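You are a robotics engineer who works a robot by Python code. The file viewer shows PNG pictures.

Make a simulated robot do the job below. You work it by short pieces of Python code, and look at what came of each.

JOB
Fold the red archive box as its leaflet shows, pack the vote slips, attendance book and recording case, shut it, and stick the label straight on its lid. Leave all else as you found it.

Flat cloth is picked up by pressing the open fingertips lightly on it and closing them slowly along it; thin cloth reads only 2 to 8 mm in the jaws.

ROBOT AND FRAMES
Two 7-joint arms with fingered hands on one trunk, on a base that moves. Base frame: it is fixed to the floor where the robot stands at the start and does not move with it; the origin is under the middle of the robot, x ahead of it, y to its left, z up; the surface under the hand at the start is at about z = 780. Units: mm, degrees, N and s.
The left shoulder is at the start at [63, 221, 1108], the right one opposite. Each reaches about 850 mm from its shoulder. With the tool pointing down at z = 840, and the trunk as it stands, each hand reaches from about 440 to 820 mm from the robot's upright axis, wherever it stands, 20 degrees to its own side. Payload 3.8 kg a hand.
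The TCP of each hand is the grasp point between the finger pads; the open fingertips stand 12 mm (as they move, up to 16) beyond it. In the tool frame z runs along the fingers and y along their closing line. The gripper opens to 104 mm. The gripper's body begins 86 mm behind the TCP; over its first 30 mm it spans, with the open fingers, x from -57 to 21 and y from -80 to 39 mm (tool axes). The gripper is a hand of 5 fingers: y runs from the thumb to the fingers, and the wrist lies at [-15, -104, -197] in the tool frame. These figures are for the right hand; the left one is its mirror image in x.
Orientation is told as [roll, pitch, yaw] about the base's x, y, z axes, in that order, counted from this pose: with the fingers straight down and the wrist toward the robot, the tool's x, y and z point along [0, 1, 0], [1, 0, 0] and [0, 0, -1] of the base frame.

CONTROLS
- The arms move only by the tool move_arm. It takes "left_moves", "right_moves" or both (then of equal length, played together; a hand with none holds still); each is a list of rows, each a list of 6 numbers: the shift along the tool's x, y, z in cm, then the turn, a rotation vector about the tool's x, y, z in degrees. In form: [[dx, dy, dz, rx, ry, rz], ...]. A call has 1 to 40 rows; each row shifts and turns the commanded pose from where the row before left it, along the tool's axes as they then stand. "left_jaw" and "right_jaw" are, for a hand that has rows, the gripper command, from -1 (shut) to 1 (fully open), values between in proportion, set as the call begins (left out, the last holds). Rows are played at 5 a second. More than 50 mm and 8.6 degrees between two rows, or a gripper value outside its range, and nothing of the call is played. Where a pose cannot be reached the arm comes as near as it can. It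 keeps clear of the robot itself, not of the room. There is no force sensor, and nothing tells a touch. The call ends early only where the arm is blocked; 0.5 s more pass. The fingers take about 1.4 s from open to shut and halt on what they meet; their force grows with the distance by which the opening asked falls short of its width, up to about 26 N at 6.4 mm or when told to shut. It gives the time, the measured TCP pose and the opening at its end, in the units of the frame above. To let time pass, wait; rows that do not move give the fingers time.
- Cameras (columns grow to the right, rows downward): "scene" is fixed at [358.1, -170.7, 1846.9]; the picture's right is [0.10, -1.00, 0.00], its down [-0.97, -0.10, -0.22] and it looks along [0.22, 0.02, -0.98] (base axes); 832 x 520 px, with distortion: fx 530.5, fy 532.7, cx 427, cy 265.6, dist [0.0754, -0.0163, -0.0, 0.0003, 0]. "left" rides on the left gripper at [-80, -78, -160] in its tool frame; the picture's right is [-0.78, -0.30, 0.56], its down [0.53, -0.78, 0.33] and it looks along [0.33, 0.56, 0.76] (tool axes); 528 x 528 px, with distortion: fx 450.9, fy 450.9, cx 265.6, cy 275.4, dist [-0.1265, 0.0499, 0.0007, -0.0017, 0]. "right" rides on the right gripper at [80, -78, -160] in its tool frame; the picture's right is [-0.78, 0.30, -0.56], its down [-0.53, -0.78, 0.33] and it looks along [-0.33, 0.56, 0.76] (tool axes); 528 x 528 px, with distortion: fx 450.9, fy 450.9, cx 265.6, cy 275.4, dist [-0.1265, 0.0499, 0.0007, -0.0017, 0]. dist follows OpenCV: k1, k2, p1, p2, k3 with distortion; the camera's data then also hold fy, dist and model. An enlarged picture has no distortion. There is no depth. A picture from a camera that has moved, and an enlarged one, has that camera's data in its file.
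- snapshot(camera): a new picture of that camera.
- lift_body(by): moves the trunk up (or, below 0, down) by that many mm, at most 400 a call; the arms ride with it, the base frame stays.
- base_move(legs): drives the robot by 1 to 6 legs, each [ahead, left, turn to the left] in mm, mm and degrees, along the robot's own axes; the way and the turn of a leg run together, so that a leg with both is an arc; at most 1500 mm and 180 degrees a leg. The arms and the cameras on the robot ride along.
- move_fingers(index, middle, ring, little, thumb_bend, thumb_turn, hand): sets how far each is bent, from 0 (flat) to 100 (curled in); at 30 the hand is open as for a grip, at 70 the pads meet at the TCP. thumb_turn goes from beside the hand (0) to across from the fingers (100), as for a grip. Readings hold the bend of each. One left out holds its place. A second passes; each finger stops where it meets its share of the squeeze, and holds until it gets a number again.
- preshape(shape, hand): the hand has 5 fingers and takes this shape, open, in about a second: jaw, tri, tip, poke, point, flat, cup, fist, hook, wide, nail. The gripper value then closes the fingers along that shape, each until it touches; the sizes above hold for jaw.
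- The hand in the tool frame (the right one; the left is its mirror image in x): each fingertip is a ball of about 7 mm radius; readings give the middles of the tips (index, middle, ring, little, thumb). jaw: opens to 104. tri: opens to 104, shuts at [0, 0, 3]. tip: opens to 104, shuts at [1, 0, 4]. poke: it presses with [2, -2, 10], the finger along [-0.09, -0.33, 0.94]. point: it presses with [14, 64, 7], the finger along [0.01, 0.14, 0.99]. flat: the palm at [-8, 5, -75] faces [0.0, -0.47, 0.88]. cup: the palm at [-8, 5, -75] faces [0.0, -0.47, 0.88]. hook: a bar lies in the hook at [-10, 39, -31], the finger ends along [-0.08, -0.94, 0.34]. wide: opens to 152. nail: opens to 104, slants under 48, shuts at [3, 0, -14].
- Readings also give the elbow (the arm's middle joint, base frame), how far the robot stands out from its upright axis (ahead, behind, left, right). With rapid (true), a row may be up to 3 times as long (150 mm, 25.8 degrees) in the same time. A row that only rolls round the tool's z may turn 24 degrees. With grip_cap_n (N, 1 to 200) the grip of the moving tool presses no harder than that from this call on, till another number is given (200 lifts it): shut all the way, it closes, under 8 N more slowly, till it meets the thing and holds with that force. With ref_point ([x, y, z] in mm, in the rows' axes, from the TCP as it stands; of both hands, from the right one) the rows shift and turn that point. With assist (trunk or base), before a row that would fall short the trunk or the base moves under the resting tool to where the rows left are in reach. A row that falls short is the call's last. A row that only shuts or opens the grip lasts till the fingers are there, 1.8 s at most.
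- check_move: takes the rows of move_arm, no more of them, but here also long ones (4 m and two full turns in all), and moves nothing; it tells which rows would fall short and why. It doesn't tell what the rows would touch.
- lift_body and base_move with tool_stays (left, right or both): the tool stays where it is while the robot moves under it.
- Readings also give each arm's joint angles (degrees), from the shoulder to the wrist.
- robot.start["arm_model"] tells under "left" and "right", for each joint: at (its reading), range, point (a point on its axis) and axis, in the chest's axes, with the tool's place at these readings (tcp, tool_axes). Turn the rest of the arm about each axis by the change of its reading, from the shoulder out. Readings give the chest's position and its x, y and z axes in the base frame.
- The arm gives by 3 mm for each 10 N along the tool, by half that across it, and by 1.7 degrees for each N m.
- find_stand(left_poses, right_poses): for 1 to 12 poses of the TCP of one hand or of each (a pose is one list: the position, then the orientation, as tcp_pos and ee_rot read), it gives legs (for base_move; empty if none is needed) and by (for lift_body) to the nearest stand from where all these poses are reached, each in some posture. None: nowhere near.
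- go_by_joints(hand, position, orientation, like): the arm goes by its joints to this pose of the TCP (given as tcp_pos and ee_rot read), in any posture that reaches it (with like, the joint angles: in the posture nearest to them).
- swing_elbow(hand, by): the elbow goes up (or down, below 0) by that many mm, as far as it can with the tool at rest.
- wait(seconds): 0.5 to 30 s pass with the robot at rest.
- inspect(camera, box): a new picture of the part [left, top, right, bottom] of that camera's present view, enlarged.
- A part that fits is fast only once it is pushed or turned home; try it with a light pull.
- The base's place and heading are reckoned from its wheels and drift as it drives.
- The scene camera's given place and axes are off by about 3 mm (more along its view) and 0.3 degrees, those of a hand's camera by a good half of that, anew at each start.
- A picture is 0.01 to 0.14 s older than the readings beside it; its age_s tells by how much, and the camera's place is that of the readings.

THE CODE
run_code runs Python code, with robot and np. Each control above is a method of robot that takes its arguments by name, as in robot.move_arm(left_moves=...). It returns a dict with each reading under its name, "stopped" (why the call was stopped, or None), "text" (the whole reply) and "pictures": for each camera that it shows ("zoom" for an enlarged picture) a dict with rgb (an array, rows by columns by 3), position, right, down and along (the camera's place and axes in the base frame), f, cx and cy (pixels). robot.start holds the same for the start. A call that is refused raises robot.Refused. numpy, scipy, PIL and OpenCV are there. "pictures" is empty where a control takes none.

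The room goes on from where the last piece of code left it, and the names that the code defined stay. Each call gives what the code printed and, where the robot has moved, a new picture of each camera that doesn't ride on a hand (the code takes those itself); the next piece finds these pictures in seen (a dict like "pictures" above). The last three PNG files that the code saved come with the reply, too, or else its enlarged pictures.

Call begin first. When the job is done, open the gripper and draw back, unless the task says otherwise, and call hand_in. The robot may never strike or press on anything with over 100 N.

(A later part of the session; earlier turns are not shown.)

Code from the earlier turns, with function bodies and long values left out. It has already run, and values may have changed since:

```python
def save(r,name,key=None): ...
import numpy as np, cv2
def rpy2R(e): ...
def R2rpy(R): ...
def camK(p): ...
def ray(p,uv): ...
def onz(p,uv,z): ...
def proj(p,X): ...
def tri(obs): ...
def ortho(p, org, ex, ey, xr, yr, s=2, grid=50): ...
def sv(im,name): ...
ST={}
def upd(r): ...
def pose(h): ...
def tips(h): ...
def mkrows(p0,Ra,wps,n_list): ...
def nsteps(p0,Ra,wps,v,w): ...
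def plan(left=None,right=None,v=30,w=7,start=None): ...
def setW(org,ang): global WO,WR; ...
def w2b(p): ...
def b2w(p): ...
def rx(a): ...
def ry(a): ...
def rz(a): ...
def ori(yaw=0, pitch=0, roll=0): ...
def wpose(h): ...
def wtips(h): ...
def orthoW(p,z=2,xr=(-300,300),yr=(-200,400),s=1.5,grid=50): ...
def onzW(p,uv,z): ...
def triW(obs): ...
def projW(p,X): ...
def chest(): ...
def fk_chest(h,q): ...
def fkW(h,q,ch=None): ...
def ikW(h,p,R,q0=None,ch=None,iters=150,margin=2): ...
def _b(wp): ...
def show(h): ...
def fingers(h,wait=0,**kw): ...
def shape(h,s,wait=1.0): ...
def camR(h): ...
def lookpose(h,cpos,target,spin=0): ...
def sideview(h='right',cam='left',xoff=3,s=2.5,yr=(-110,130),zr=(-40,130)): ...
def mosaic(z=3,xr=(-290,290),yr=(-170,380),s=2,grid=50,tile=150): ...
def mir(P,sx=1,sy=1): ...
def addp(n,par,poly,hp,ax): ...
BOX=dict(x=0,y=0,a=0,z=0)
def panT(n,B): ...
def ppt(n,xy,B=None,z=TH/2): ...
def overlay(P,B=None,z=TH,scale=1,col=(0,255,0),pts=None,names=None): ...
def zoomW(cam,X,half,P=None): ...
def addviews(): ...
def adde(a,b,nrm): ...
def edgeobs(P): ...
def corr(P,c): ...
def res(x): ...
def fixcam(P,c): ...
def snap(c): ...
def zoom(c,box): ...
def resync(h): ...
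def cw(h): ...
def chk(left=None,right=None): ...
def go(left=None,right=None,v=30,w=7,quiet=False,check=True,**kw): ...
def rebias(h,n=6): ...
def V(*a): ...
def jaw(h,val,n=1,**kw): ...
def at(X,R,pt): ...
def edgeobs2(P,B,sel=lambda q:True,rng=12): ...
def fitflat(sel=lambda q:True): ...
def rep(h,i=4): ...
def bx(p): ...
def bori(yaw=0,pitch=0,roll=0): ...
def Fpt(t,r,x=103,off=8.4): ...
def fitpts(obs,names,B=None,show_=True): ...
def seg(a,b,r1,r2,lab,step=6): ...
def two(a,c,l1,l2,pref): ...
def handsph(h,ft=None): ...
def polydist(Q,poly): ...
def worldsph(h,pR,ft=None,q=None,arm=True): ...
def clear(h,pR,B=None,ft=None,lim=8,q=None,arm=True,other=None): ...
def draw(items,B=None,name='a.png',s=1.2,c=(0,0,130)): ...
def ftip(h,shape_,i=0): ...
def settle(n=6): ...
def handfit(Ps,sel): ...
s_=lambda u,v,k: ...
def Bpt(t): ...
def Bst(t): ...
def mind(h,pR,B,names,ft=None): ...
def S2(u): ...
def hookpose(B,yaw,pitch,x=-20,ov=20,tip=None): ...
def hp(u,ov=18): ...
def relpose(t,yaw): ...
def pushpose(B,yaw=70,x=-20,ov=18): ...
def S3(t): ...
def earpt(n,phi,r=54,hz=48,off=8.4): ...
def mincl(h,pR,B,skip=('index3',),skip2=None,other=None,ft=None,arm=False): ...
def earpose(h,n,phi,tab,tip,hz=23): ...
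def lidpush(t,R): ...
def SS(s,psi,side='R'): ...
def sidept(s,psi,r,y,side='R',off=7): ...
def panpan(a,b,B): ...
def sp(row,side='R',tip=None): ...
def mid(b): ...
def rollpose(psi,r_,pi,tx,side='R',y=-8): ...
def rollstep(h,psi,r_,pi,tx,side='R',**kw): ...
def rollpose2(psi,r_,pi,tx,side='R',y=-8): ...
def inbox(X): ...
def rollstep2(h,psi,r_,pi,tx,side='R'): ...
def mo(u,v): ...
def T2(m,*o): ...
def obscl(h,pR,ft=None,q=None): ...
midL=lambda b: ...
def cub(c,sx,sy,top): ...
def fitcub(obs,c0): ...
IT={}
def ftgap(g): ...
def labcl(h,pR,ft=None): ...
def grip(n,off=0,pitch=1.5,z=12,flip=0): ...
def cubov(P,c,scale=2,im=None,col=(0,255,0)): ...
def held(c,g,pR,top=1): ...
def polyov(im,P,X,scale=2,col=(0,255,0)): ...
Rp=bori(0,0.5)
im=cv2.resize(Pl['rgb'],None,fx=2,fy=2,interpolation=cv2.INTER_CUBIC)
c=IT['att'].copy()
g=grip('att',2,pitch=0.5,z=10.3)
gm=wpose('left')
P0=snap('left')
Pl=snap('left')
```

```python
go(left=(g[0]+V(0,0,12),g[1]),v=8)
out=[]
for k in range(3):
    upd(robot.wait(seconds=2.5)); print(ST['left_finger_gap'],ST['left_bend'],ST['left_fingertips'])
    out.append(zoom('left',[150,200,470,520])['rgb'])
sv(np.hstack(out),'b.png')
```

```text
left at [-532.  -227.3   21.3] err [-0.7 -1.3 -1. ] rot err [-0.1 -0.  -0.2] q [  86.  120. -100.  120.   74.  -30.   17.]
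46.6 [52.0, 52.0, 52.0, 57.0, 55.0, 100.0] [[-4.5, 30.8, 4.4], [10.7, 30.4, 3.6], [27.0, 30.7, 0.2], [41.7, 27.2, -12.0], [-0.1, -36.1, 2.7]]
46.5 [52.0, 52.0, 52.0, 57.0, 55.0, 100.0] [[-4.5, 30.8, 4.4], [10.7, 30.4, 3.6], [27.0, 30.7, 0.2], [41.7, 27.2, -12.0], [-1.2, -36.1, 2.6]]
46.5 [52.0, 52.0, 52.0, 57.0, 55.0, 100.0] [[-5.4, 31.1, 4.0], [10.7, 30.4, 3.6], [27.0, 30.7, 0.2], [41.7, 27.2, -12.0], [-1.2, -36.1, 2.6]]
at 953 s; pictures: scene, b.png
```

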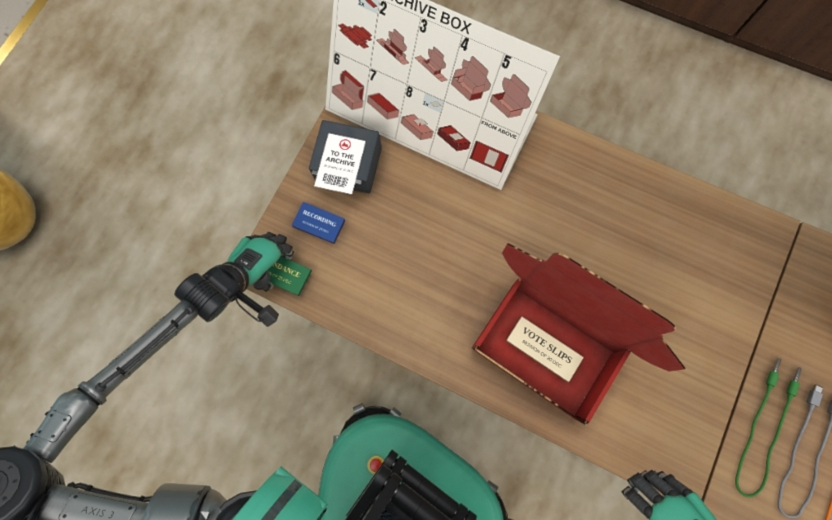

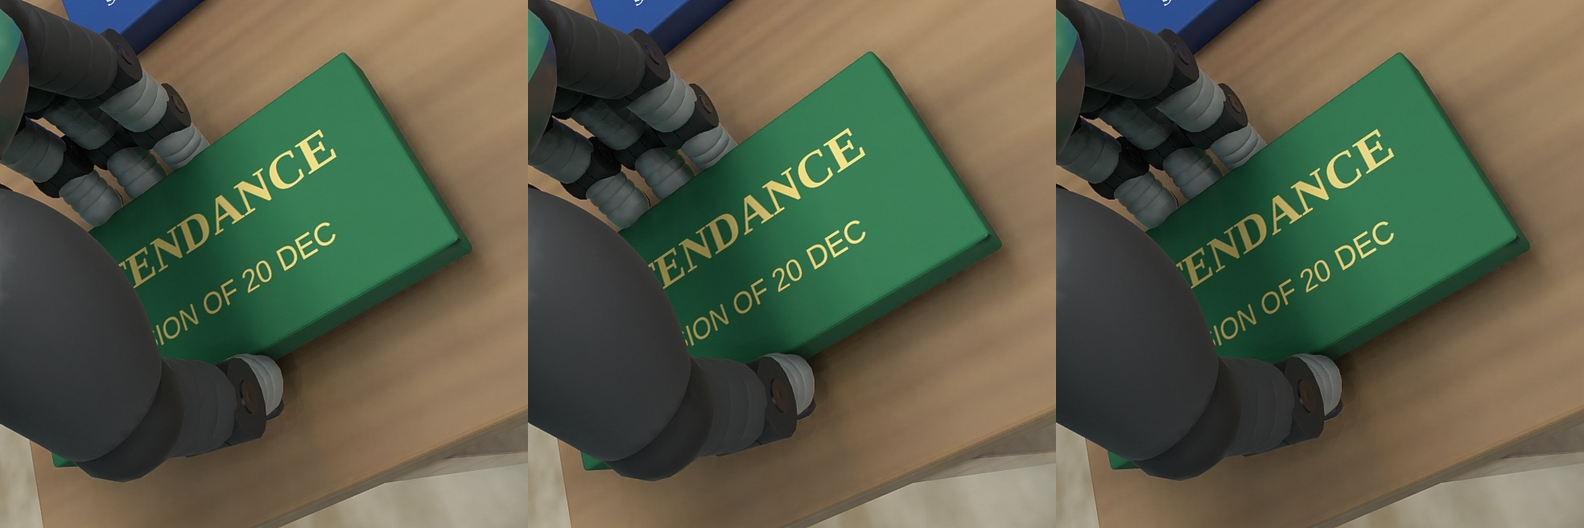

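```python
Zs=zoomW('scene',bx((0,0,20)),70)
wl=[(g[0]+V(0,0,40),g[1]),(V(-390,-165,55),ori(0,0.5)),(V(-290,-100,112),ori(0,0.5)),(bx((-120,-25,118)),Rp),(bx((2,-5,118)),Rp),(bx((2,3,50)),Rp)]
for w_ in wl: print(clear('left',w_,lim=15),labcl('left',w_))
go(left=wl,v=20,w=5)
Pl=snap('left'); im=overlay(Pl,scale=2,names=['base','F','IR','IL','B'])
cs=[*bx((-2,3,0))[:2],BOX['a'],140.8,55.4,15.8]
sv(cubov(Pl,cs,im=im,col=(0,128,255)),'b.png'); print(ST['left_finger_gap'])
sv(cubov(Zs,cs,1.5),'a.png')
```

```text
q[86, 123, -95, 121, 78, -34, 14] {'label': (112, 'middle1'), 'disp': (140, 'middle1'), 'leaf': (292, 'middle1')}
  q[89, 107, -94, 132, 60, -44, 38] {'label': (111, 'ring1'), 'disp': (141, 'ring1'), 'leaf': (255, 'middle1')}
  q[94, 85, -86, 130, 59, -63, 53] {'label': (167, 'little3'), 'disp': (177, 'little3'), 'leaf': (207, 'middle1')}
  q[99, 52, -89, 124, 52, -80, 77] {'label': (314, 'elbow'), 'disp': (319, 'little3'), 'leaf': (223, 'ring1')}
  q[100, 28, -90, 108, 51, -85, 84] {'label': (300, 'elbow'), 'disp': (324, 'elbow'), 'leaf': (282, 'ring1')}
lid/middle1:11 lid/middle2:11 B/middle1:13 B/middle2:13  q[95, 26, -97, 105, 45, -78, 87] {'label': (287, 'elbow'), 'disp': (311, 'elbow'), 'leaf': (277, 'ring1')}
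left at [ -7.2 -44.9  49.7] err [-0.  -2.2 -0.3] rot err [ 0.1  0.  -0.2] q [ 92.  27. -94. 105.  42. -80.  86.]
46.6
at 961 s; pictures: scene, b.png, a.png
```

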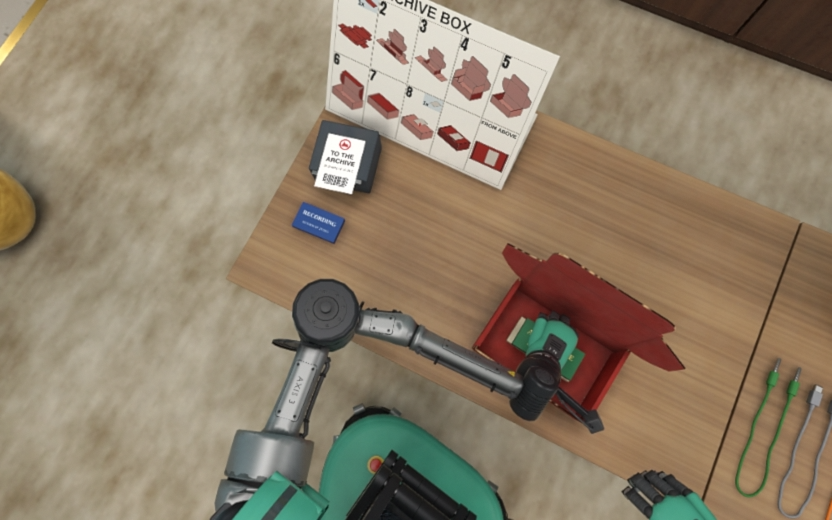

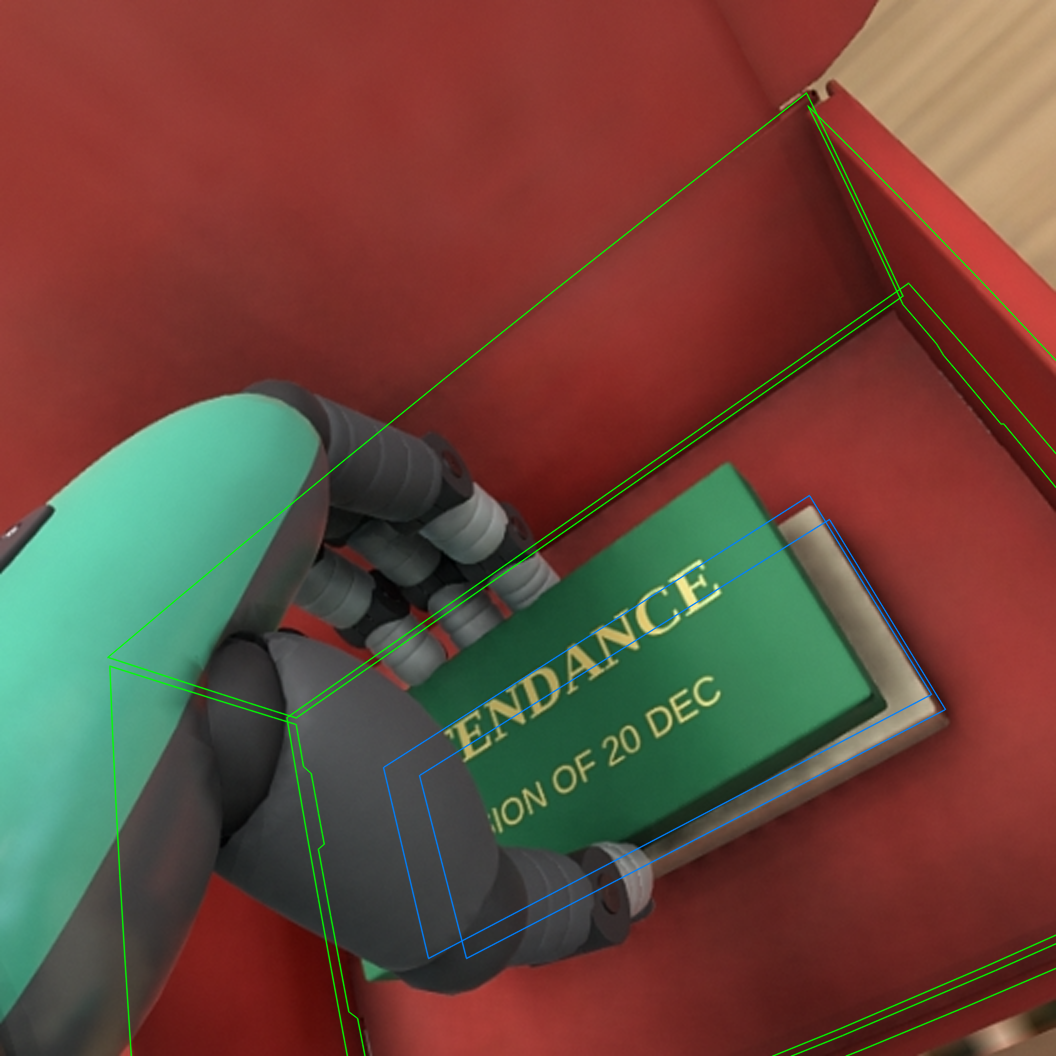

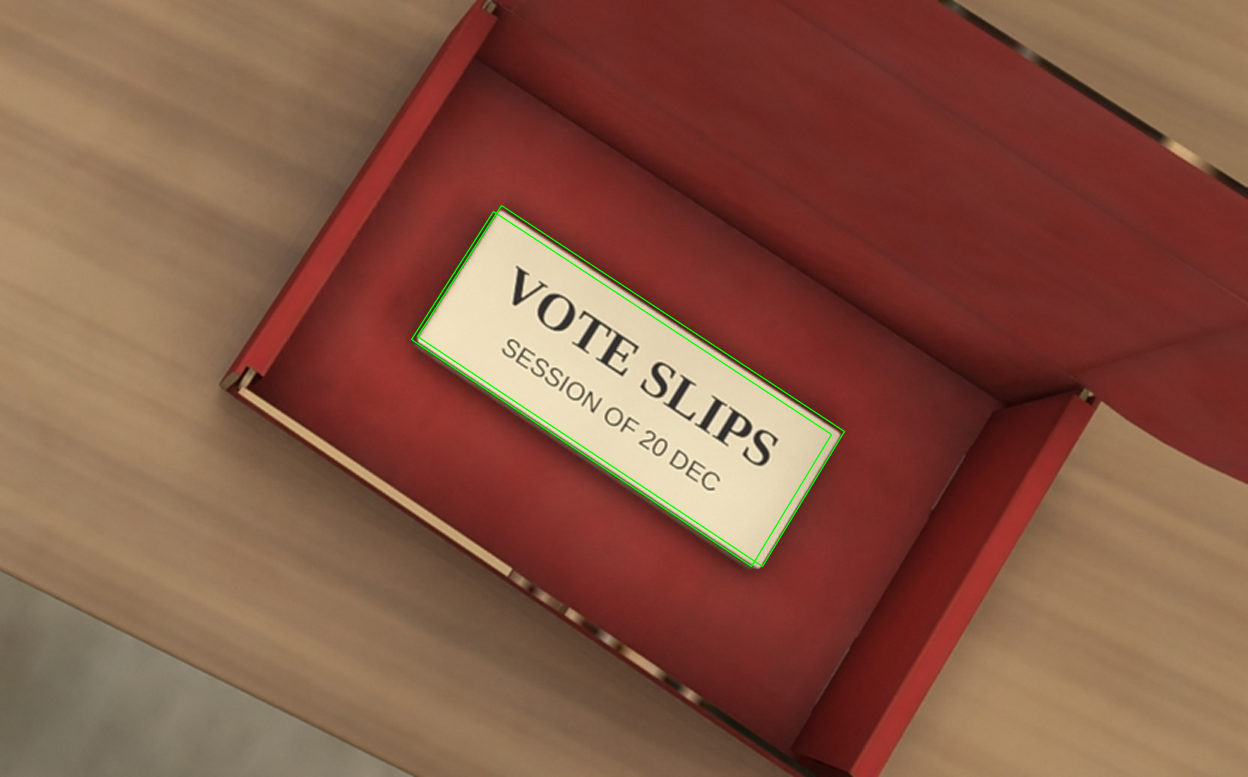

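```python
go(left=(bx((0,4.5,27.8)),Rp),v=7)
jaw('left',0.27,n=2); print(ST['left_finger_gap'])
go(left=[(bx((0,3,48)),Rp),(bx((0,-8,118)),Rp)],v=18)
x,y,a,L,Wd,H=IT['rec']
g=(V(x,y,11.5)+rz(a)@V(0,-8,0),ori(a-90,0.5))
wl=[(bx((-150,-40,125)),bori(-25,0)),(V(-400,-130,120),ori(-60,0)),(g[0]+V(0,-15,95),g[1]),(g[0]+V(0,-5,60),g[1]),(g[0]+V(0,0,20),g[1])]
for w_ in wl: print(clear('left',w_,lim=15),labcl('left',w_,ftgap(104)))
go(left=wl,v=28,left_jaw=1)
Pl=snap('left'); sv(cubov(Pl,IT['rec']),'b.png'); print((wtips('left')-V(x,y,0))@rz(a),ST['left_finger_gap'])
```

```text
left at [ -9.2 -41.3  28.5] err [ 0.  -0.1  0.7] rot err [ 0.3  0.  -0.3] q [ 90.  27. -94. 104.  40. -78.  86.]
65.7
left at [ -9.3 -54.6 116.9] err [-0.4 -0.9 -1.1] rot err [ 0.2  0.1 -0.2] q [ 97.  28. -89. 109.  50. -86.  84.]
  q[97, 66, -87, 126, 65, -62, 43] {'label': (317, 'little2'), 'disp': (313, 'little3'), 'leaf': (211, 'little3')}
  q[97, 93, -88, 102, 120, -66, -57] {'label': (134, 'little3'), 'disp': (146, 'little3'), 'leaf': (216, 'little3')}
  q[97, 81, -89, 64, 128, -90, -95] {'label': (59, 'ring3'), 'disp': (86, 'little3'), 'leaf': (196, 'palm')}
  q[94, 78, -92, 60, 131, -86, -99] {'label': (30, 'little3'), 'disp': (63, 'little3'), 'leaf': (186, 'palm')}
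  q[90, 75, -95, 56, 134, -83, -103] {'label': (17, 'little2'), 'disp': (51, 'little1'), 'leaf': (181, 'palm')}
left at [-529.4 -106.2   30. ] err [ 0.4  1.6 -1.5] rot err [-0.   0.1 -0.3] q [  82.   74.  -84.   55.  130.  -84. -102.]
[[ 57.7 -12.7  27.5]
 [ 59.8   4.6  26.1]
 [ 61.6  21.9  30.6]
 [ 56.2  36.3  49.6]
 [-59.2  -5.8  28. ]] 96.5
at 971 s; pictures: scene, b.png
```

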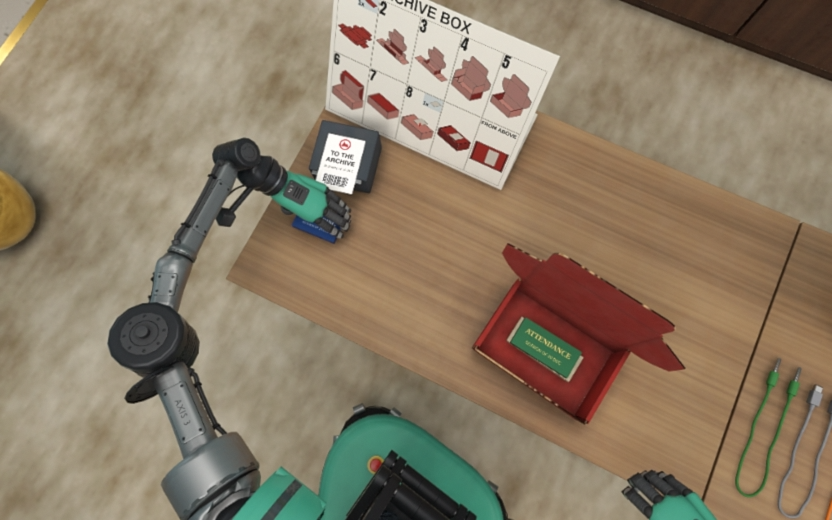

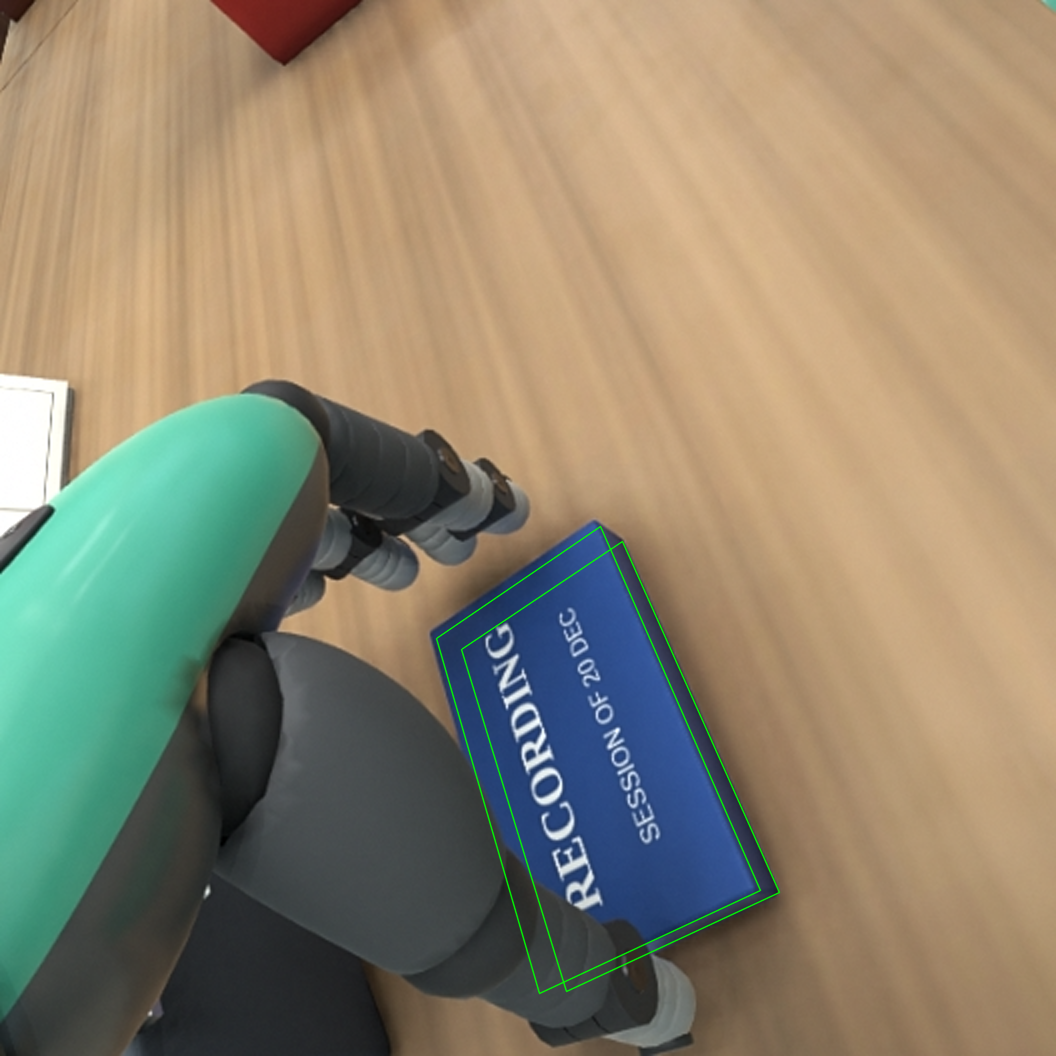

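```python
g=(V(x,y,11.3)+rz(a)@V(0.7,-8,0),ori(a-90,0.5))
go(left=g,v=5)
print((wtips('left')-V(x,y,0))@rz(a))
jaw('left',-1,n=3,grip_cap_n=16); print(ST['left_finger_gap'],ST['left_bend'],(wtips('left')-V(x,y,0))@rz(a))
gm=wpose('left'); P0=snap('left'); c=IT['rec'].copy(); c[5]=13
go(left=(g[0]+V(3,-15,12),g[1]),v=5)
upd(robot.wait(seconds=2))
Pl=snap('left')
sv(np.hstack([polyov(cv2.resize(P0['rgb'],None,fx=1.4,fy=1.4),P0,held(c,gm,gm),1.4),polyov(cv2.resize(Pl['rgb'],None,fx=1.4,fy=1.4),Pl,held(c,gm,wpose('left')),1.4)]),'b.png'); print(ST['left_finger_gap'],ST['left_fingertips'])
```

```text
left at [-528.5 -106.    11.5] err [0.6 1.6 0.2] rot err [ 0.  -0.  -0.2] q [  85.   73.  -91.   54.  134.  -81. -105.]
[[ 58.7 -12.6   9.1]
 [ 60.7   4.7   7.7]
 [ 62.5  22.   12.3]
 [ 57.   36.4  31.2]
 [-58.2  -5.9   9.4]]
91.0 [33.0, 34.0, 35.0, 39.0, 36.0, 98.0] [[ 55.9 -12.    7.9]
 [ 54.7   4.6   7.9]
 [ 55.8  22.   12.4]
 [ 50.5  36.4  26.5]
 [-50.3  -7.1   8.3]]
left at [-526.8 -121.2   23.2] err [-0.7  1.4 -0.1] rot err [ 0.1  0.1 -0.1] q [  85.   78.  -90.   61.  133.  -81. -103.]
90.9 [[-5.4, 54.2, 4.2], [12.0, 52.6, 3.4], [28.4, 53.3, -0.2], [43.0, 49.0, -14.5], [-0.4, -52.0, 2.7]]
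at 980 s; pictures: scene, b.png
```

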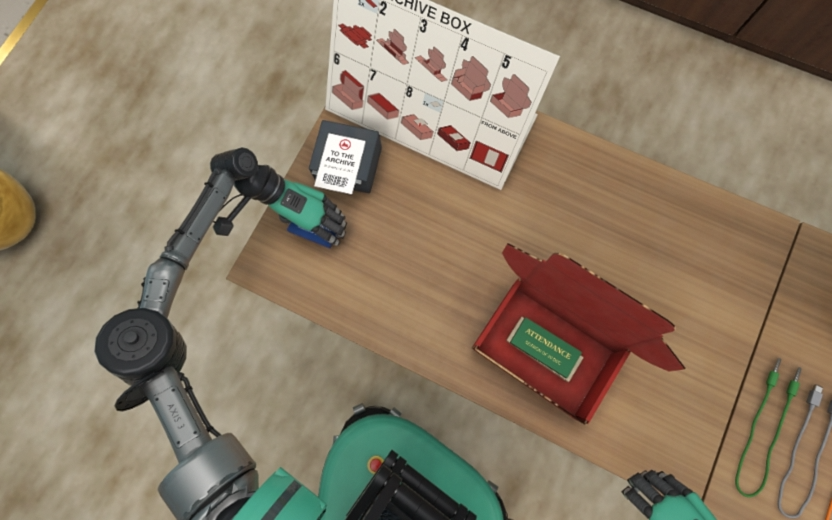

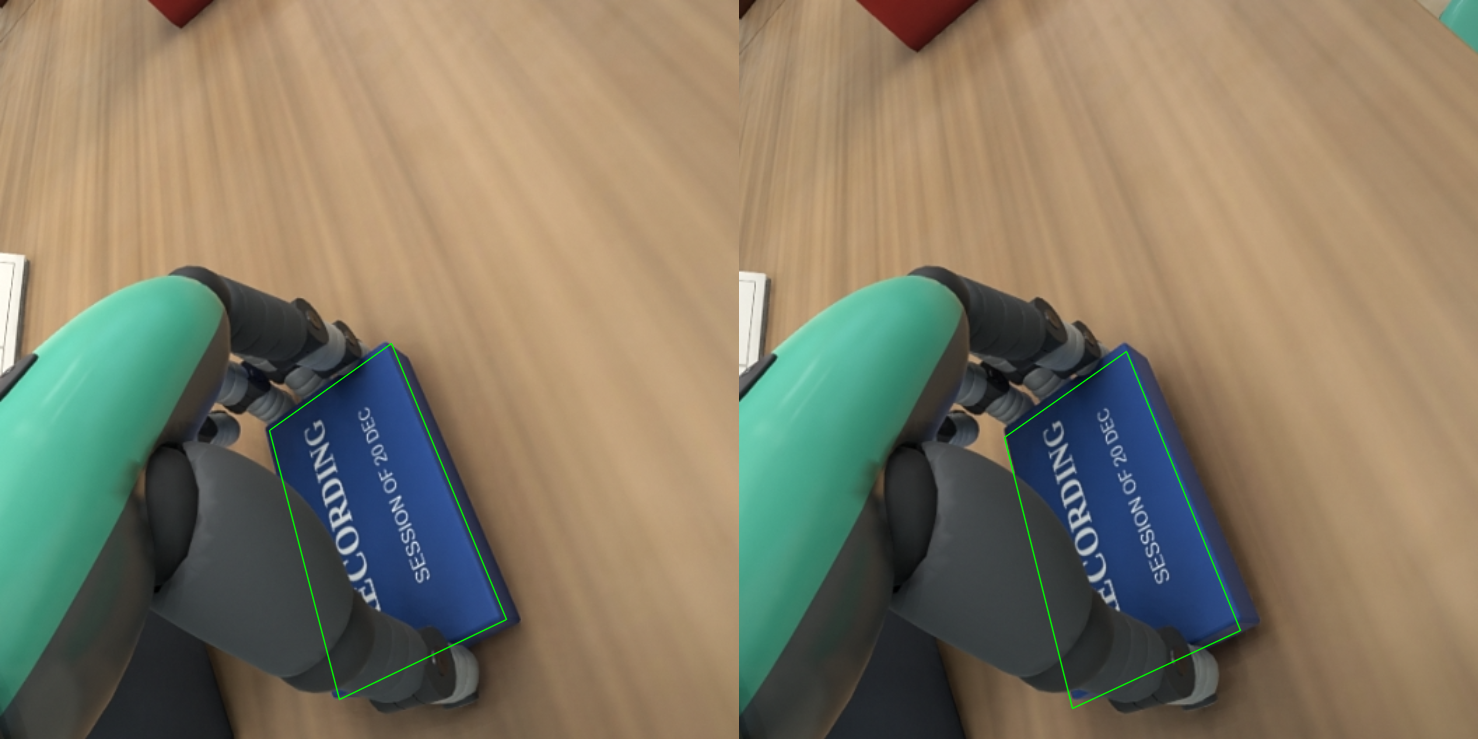

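```python
Rq=bori(-90,0.5)
wl=[(g[0]+V(20,-35,50),g[1]),(V(-400,-130,100),ori(-80,0.5)),(V(-250,-100,122),ori(-85,0.5)),(bx((-60,-25,122)),Rq),(bx((-3,-8,120)),Rq),(bx((-3,-5,55)),Rq)]
for w_ in wl: print(clear('left',w_,lim=18),labcl('left',w_))
go(left=wl,v=20,w=5)
Pl=snap('left'); print(ST['left_finger_gap'])
go(left=(bx((-3,-5,40.5)),Rq),v=5)
P0=snap('left')
jaw('left',1,n=2,grip_cap_n=200)
go(left=[(bx((-3,-5,62)),Rq),(bx((-10,-12,120)),Rq),(V(-210,-130,150),ori(-75,0))],v=20)
sv(np.hstack([Pl['rgb'],P0['rgb'],snap('left')['rgb']]),'b.png')
Z=zoomW('scene',V(-10,-30,60),125); sv(overlay(Z,scale=1.5),'a.png')
```

```text
q[89, 86, -89, 74, 130, -81, -96] {'label': (60, 'little3'), 'disp': (94, 'little2'), 'leaf': (219, 'palm')}
  q[93, 86, -86, 93, 126, -76, -79] {'label': (116, 'thumb3'), 'disp': (150, 'thumb3'), 'leaf': (225, 'wrist')}
  q[96, 72, -85, 102, 120, -69, -60] {'label': (204, 'thumb3'), 'disp': (217, 'thumb3'), 'leaf': (215, 'wrist')}
  q[98, 45, -88, 97, 112, -61, -43] {'label': (288, 'elbow'), 'disp': (310, 'elbow'), 'leaf': (216, 'wrist')}
  q[98, 34, -89, 89, 111, -60, -40] {'label': (294, 'elbow'), 'disp': (315, 'elbow'), 'leaf': (224, 'wrist')}
  q[93, 33, -92, 87, 109, -54, -44] {'label': (273, 'elbow'), 'disp': (292, 'elbow'), 'leaf': (216, 'wrist')}
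left at [-12.  -50.9  54.1] err [-0.1 -0.2 -0.9] rot err [ 0.3 -0.4 -0.2] q [ 93.  33. -91.  87. 109. -54. -45.]
92.5
left at [-11.4 -51.2  41.8] err [ 0.5 -0.4  1.3] rot err [-0.1 -0.3 -0.1] q [ 91.  33. -92.  86. 108. -54. -45.]
left at [-210.3 -129.   148.6] err [-0.3  1.  -1.4] rot err [ 0.1  0.  -0.3] q [ 98.  75. -83. 116. 113. -64. -39.]
at 1000 s; pictures: scene, b.png, a.png
```

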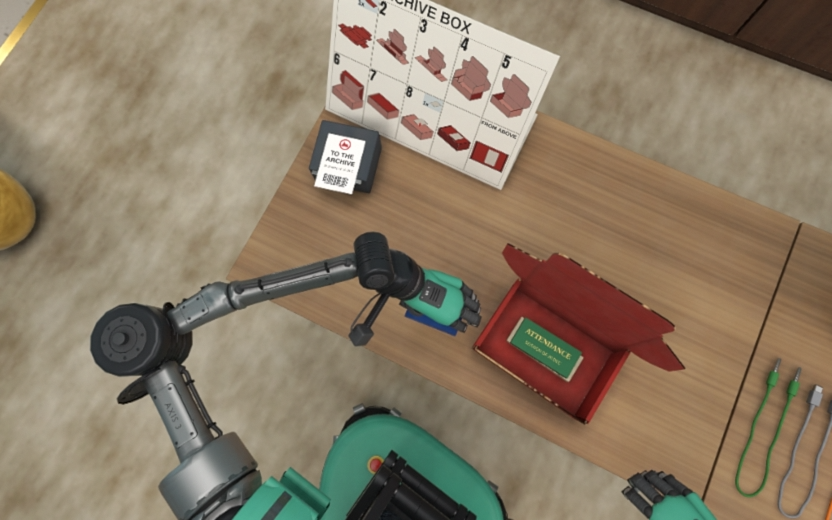

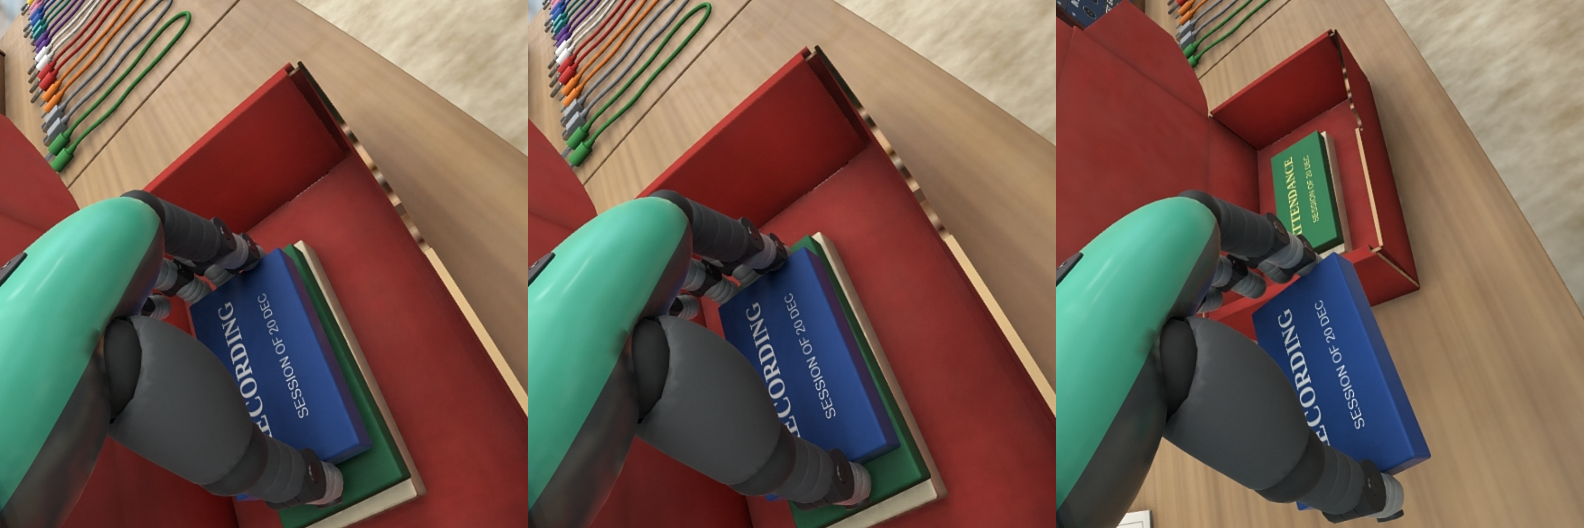

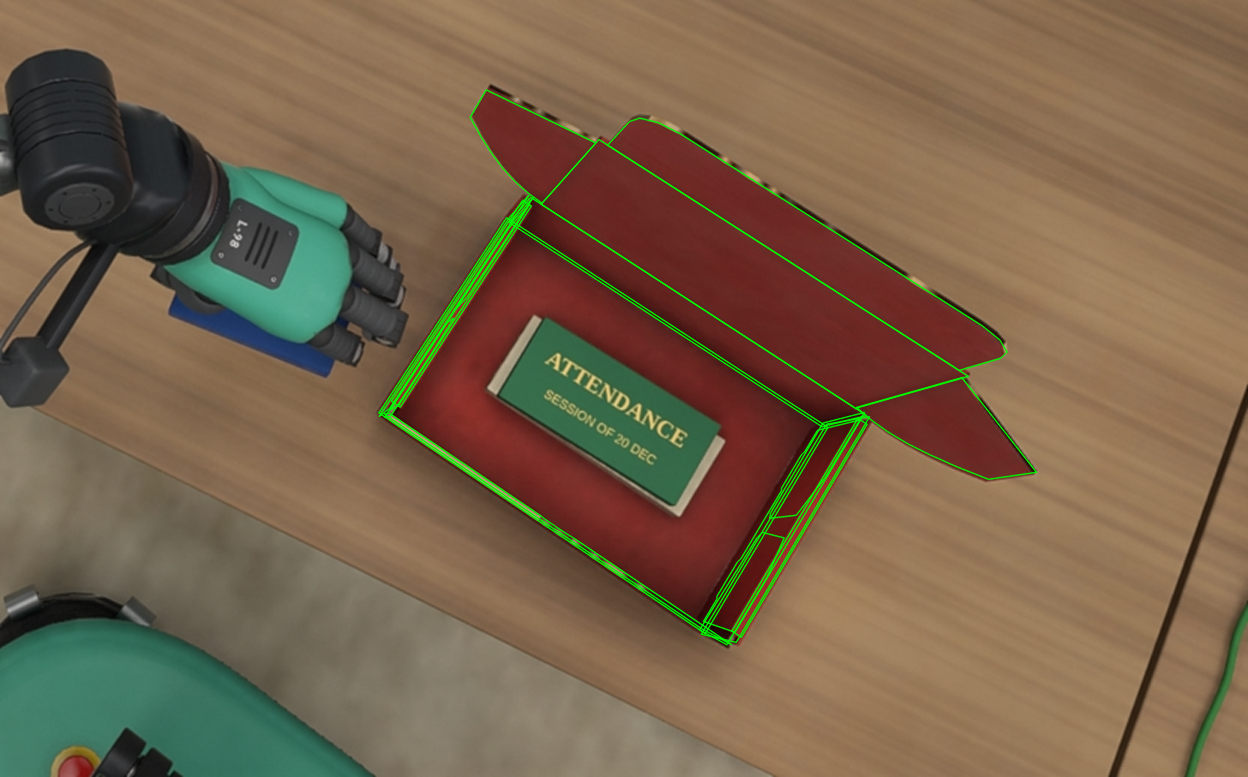

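```python
print(ST['left_finger_gap'],ST['left_bend'],ST['left_fingertips'])
r=jaw('left',-1,n=2,grip_cap_n=16); print(ST['left_finger_gap'],ST['left_bend'],ST['left_fingertips'])
Pl=snap('left'); sv(polyov(cv2.resize(Pl['rgb'],None,fx=2,fy=2),Pl,held(c,gm,wpose('left')),2),'b.png')
```

```text
92.4 [37.0, 31.0, 31.0, 35.0, 36.0, 97.0] [[-5.1, 49.2, 4.9], [11.0, 57.1, 4.3], [27.6, 58.0, -0.4], [42.9, 53.0, -17.5], [-0.8, -57.6, 1.2]]
90.4 [34.0, 39.0, 38.0, 37.0, 35.0, 98.0] [[-6.9, 52.6, 5.2], [11.0, 46.9, 4.0], [28.7, 50.0, 0.1], [42.7, 51.1, -16.5], [-0.3, -54.5, 3.1]]
at 1004 s; pictures: scene, b.png
```

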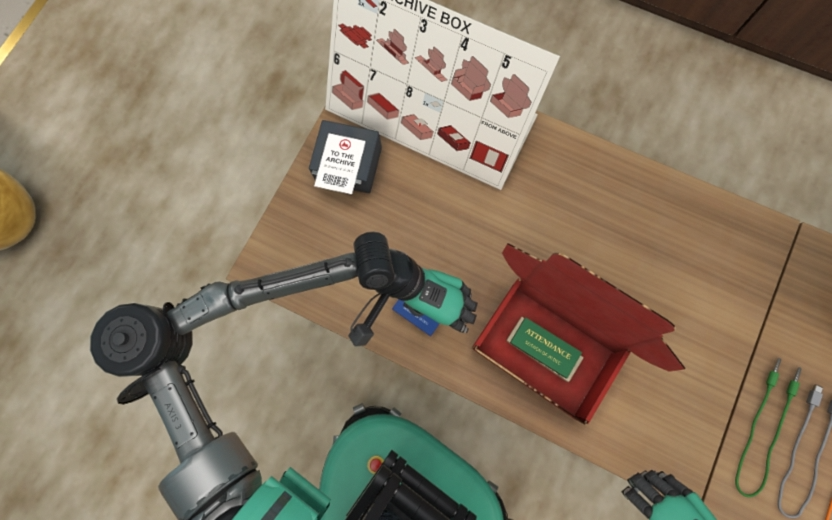

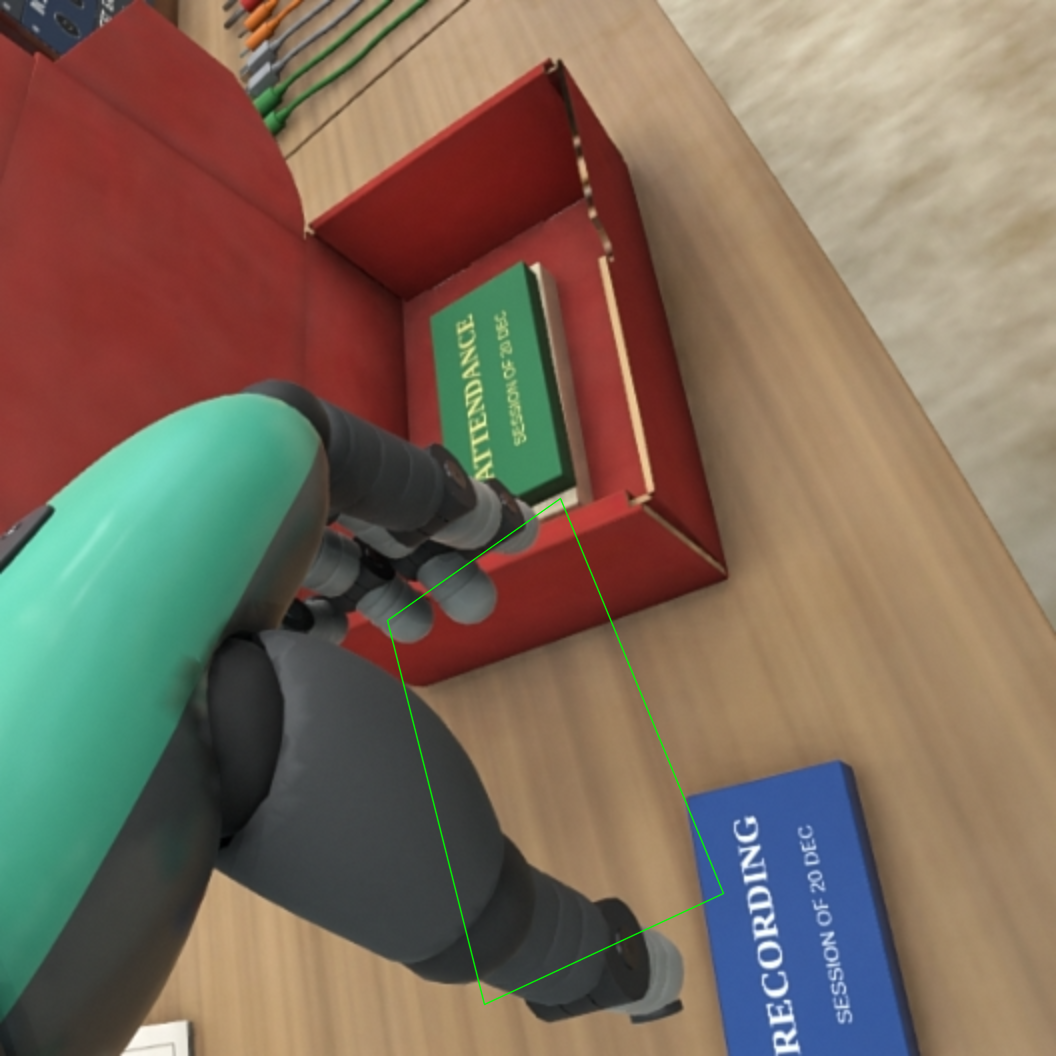

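```python
go(left=(V(-330,-150,130),ori(-60,0)),v=25,left_jaw=0.4,grip_cap_n=16)
Pl=snap('left'); Zi=zoomW('scene',V(-230,-140,10),50)
sv(cv2.resize(Pl['rgb'],None,fx=2,fy=2,interpolation=cv2.INTER_CUBIC),'b.png'); sv(Zi,'a.png')
```

```text
left at [-330.9 -149.3  128.2] err [-0.9  0.7 -1.8] rot err [ 0.1 -0.2 -0.5] q [ 92.  94. -83. 116. 116. -61. -46.]
at 1008 s; pictures: scene, b.png, a.png
```

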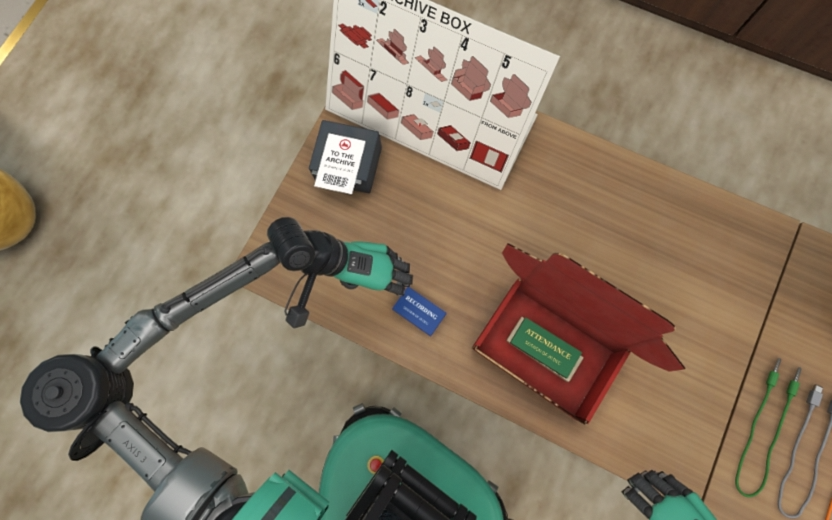

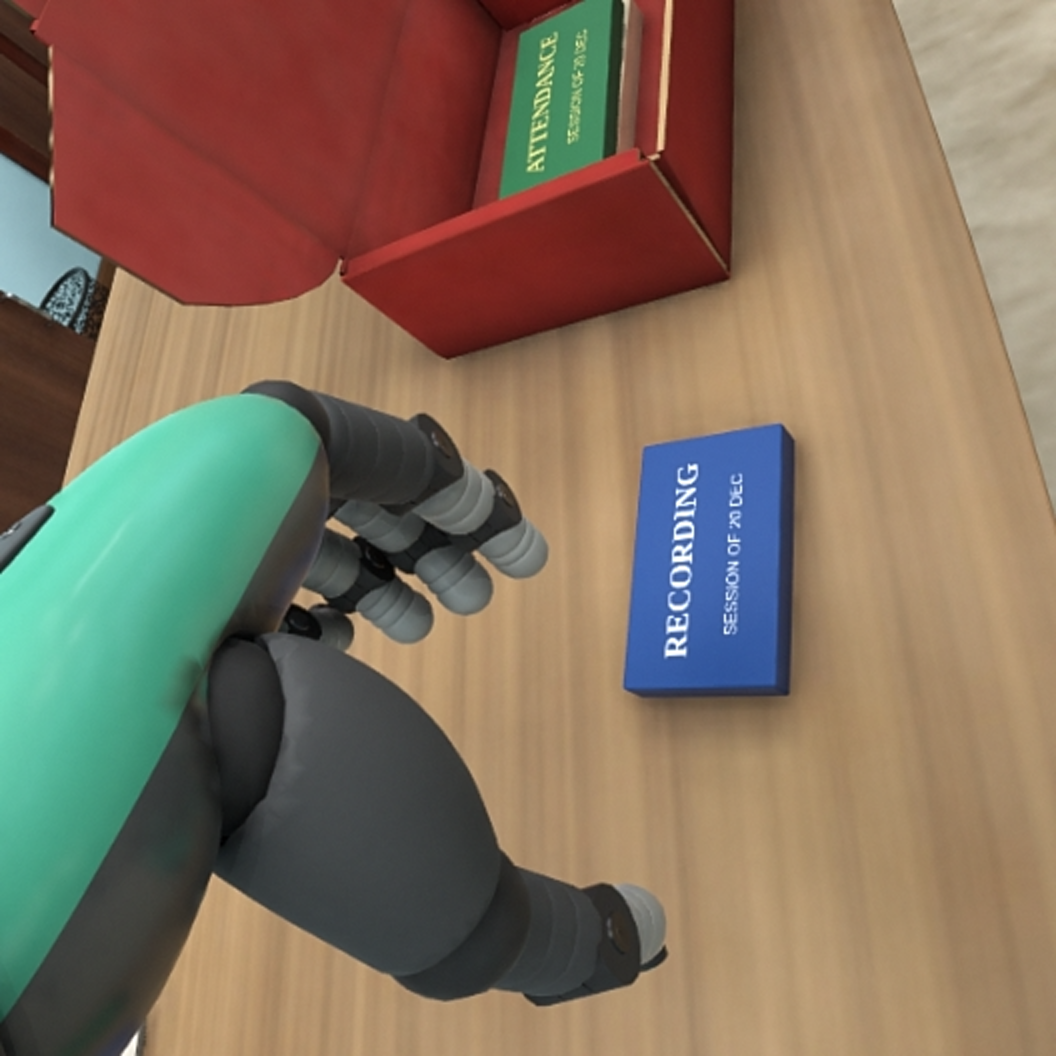

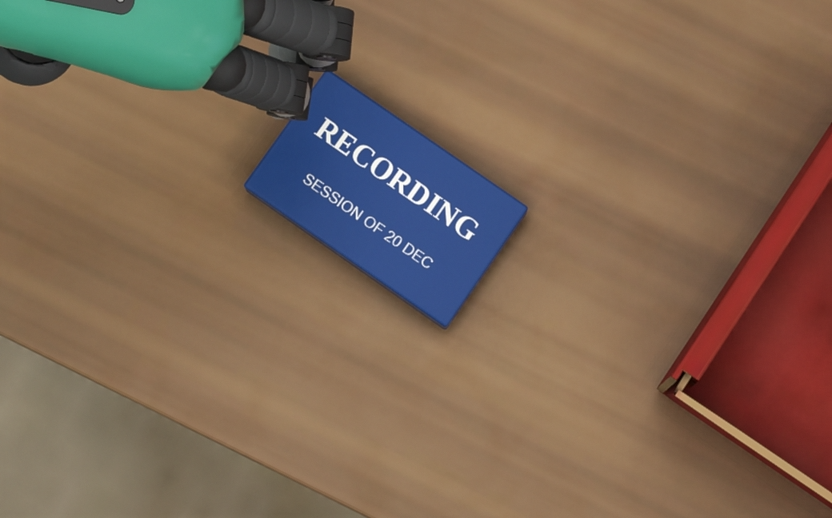

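```python
obs=[(Zi,(329,70),(-1,1,1)),(Zi,(527,207),(1,1,1)),(Zi,(446,324),(1,-1,1)),(Zi,(245,185),(-1,-1,1)),
     (Pl,s_(624,687,2),(-1,1,1)),(Pl,s_(644,447,2),(1,1,1)),(Pl,s_(781,423,2),(1,-1,1)),(Pl,s_(777,687,2),(-1,-1,1)),(Pl,s_(795,437,2),(1,-1,0)),(Pl,s_(789,695,2),(-1,-1,0)),(Pl,s_(640,697,2),(-1,1,0))]
IT['rec']=fitcub(obs,[-240,-130,0,94,55,13]); c=IT['rec'].copy()
g=grip('rec',2,pitch=0.5,z=11.5)
wl=[(g[0]+V(0,0,75),g[1]),(g[0]+V(0,0,22),g[1])]
for w_ in wl+[g]: print(clear('left',w_,lim=18))
go(left=wl,v=25)
P1=snap('left')
go(left=g,v=7)
jaw('left',-1,n=3,grip_cap_n=16); print(ST['left_finger_gap'],ST['left_bend'],ST['left_fingertips'])
gm=wpose('left')
go(left=(g[0]+V(0,0,12),g[1]),v=6); upd(robot.wait(seconds=2))
Pl=snap('left')
sv(np.hstack([cubov(P1,c,1.4),polyov(cv2.resize(Pl['rgb'],None,fx=1.4,fy=1.4),Pl,held(c,gm,wpose('left')),1.4)]),'b.png'); print(ST['left_finger_gap'],ST['left_fingertips'])
```

```text
[-253.2 -127.7    0.8   94.5   55.6   12.8] res [-0.8 -0.2  0.6  0.5 -0.1  1.5 -0.6  0.6 -0.2  0.5 -0.2  0.4  0.   0.3 -0.9 -0.5 -0.7  0.9 -0.5 -0.4  0.1 -0.4]
  q[87, 82, -85, 137, 49, -66, 64]
  q[82, 80, -91, 134, 39, -61, 69]
table/index3:0 table/middle3:1 table/thumb3:1 table/ring3:4 table/index2:16 table/middle2:16  q[80, 79, -93, 133, 35, -59, 71]
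left at [-250.6 -129.6   31.4] err [ 0.6 -2.  -2.1] rot err [-0.1  0.1 -0.4] q [ 86.  80. -95. 134.  38. -60.  70.]
left at [-250.8 -129.2    9.7] err [ 0.4 -1.5 -1.8] rot err [-0.1  0.1 -0.5] q [ 83.  79. -96. 133.  34. -58.  72.]
52.7 [51.0, 52.0, 52.0, 44.0, 48.0, 100.0] [[-6.5, 31.9, 3.1], [11.2, 30.7, 4.6], [28.2, 30.9, 0.3], [41.4, 41.9, -12.0], [-0.6, -36.9, 3.8]]
left at [-251.7 -129.6   22.3] err [-0.5 -1.9 -1.2] rot err [-0.1  0.1 -0.4] q [ 84.  80. -95. 134.  37. -60.  70.]
48.7 [[-5.8, 31.4, 4.2], [11.2, 30.7, 4.6], [26.8, 31.4, 0.1], [42.1, 37.5, -11.8], [-0.3, -34.2, 2.9]]
at 1016 s; pictures: scene, b.png
```

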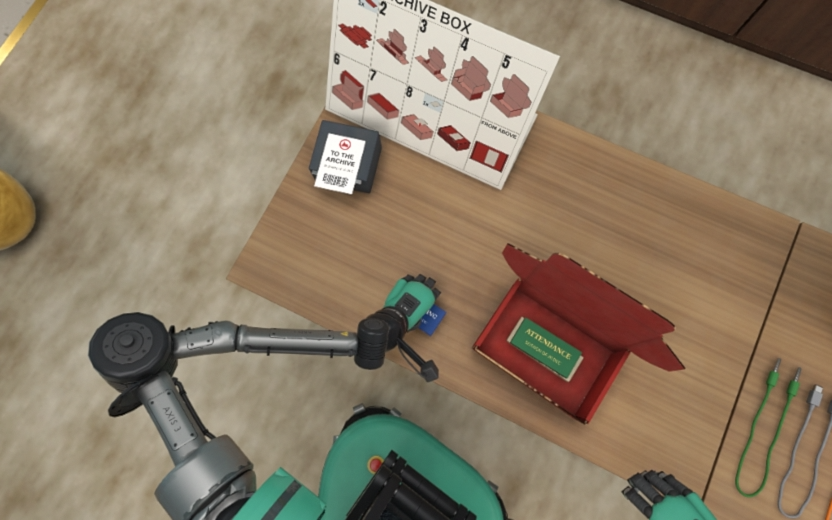

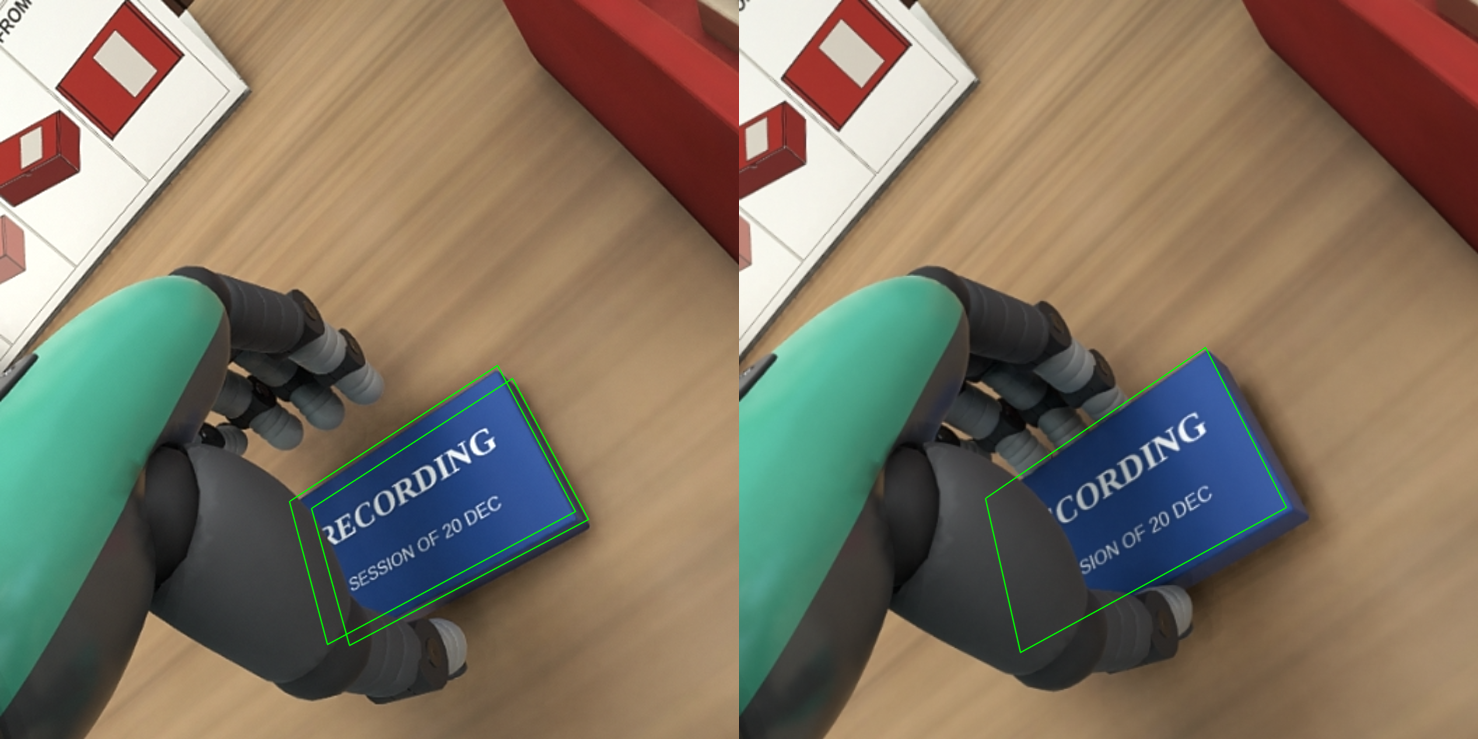

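```python
wl=[(g[0]+V(0,15,60),g[1]),(V(-230,-85,115),Rp),(bx((-120,-25,118)),Rp),(bx((0,-5,118)),Rp),(bx((0,3,58)),Rp)]
go(left=wl,v=18,w=5); print(ST['left_finger_gap'])
go(left=(bx((0,3.5,39.8)),Rp),v=5)
jaw('left',0.33,n=3); print(ST['left_finger_gap'],ST['left_fingertips'])
go(left=(bx((0,2,55)),Rp),v=6)
Pl=snap('left'); sv(cv2.resize(Pl['rgb'],None,fx=1.6,fy=1.6),'b.png')
```

```text
left at [ -8.9 -42.   55.9] err [ 0.3  0.7 -2.1] rot err [-0.1  0.1 -0.1] q [ 92.  27. -93. 105.  43. -80.  85.]
48.6
left at [ -7.9 -43.1  42.1] err [ 1.3 -0.9  2.3] rot err [ 0.3  0.1 -0.1] q [ 91.  26. -94. 104.  42. -79.  86.]
70.2 [[-5.7, 42.5, 3.7], [10.7, 41.0, 3.9], [27.0, 42.1, 0.7], [41.6, 44.8, -13.0], [-0.2, -43.4, 3.7]]
left at [ -8.6 -44.4  55.3] err [ 0.5 -0.7  0.3] rot err [-0. -0.  0.] q [ 92.  27. -93. 105.  43. -80.  85.]
at 1025 s; pictures: scene, b.png
```

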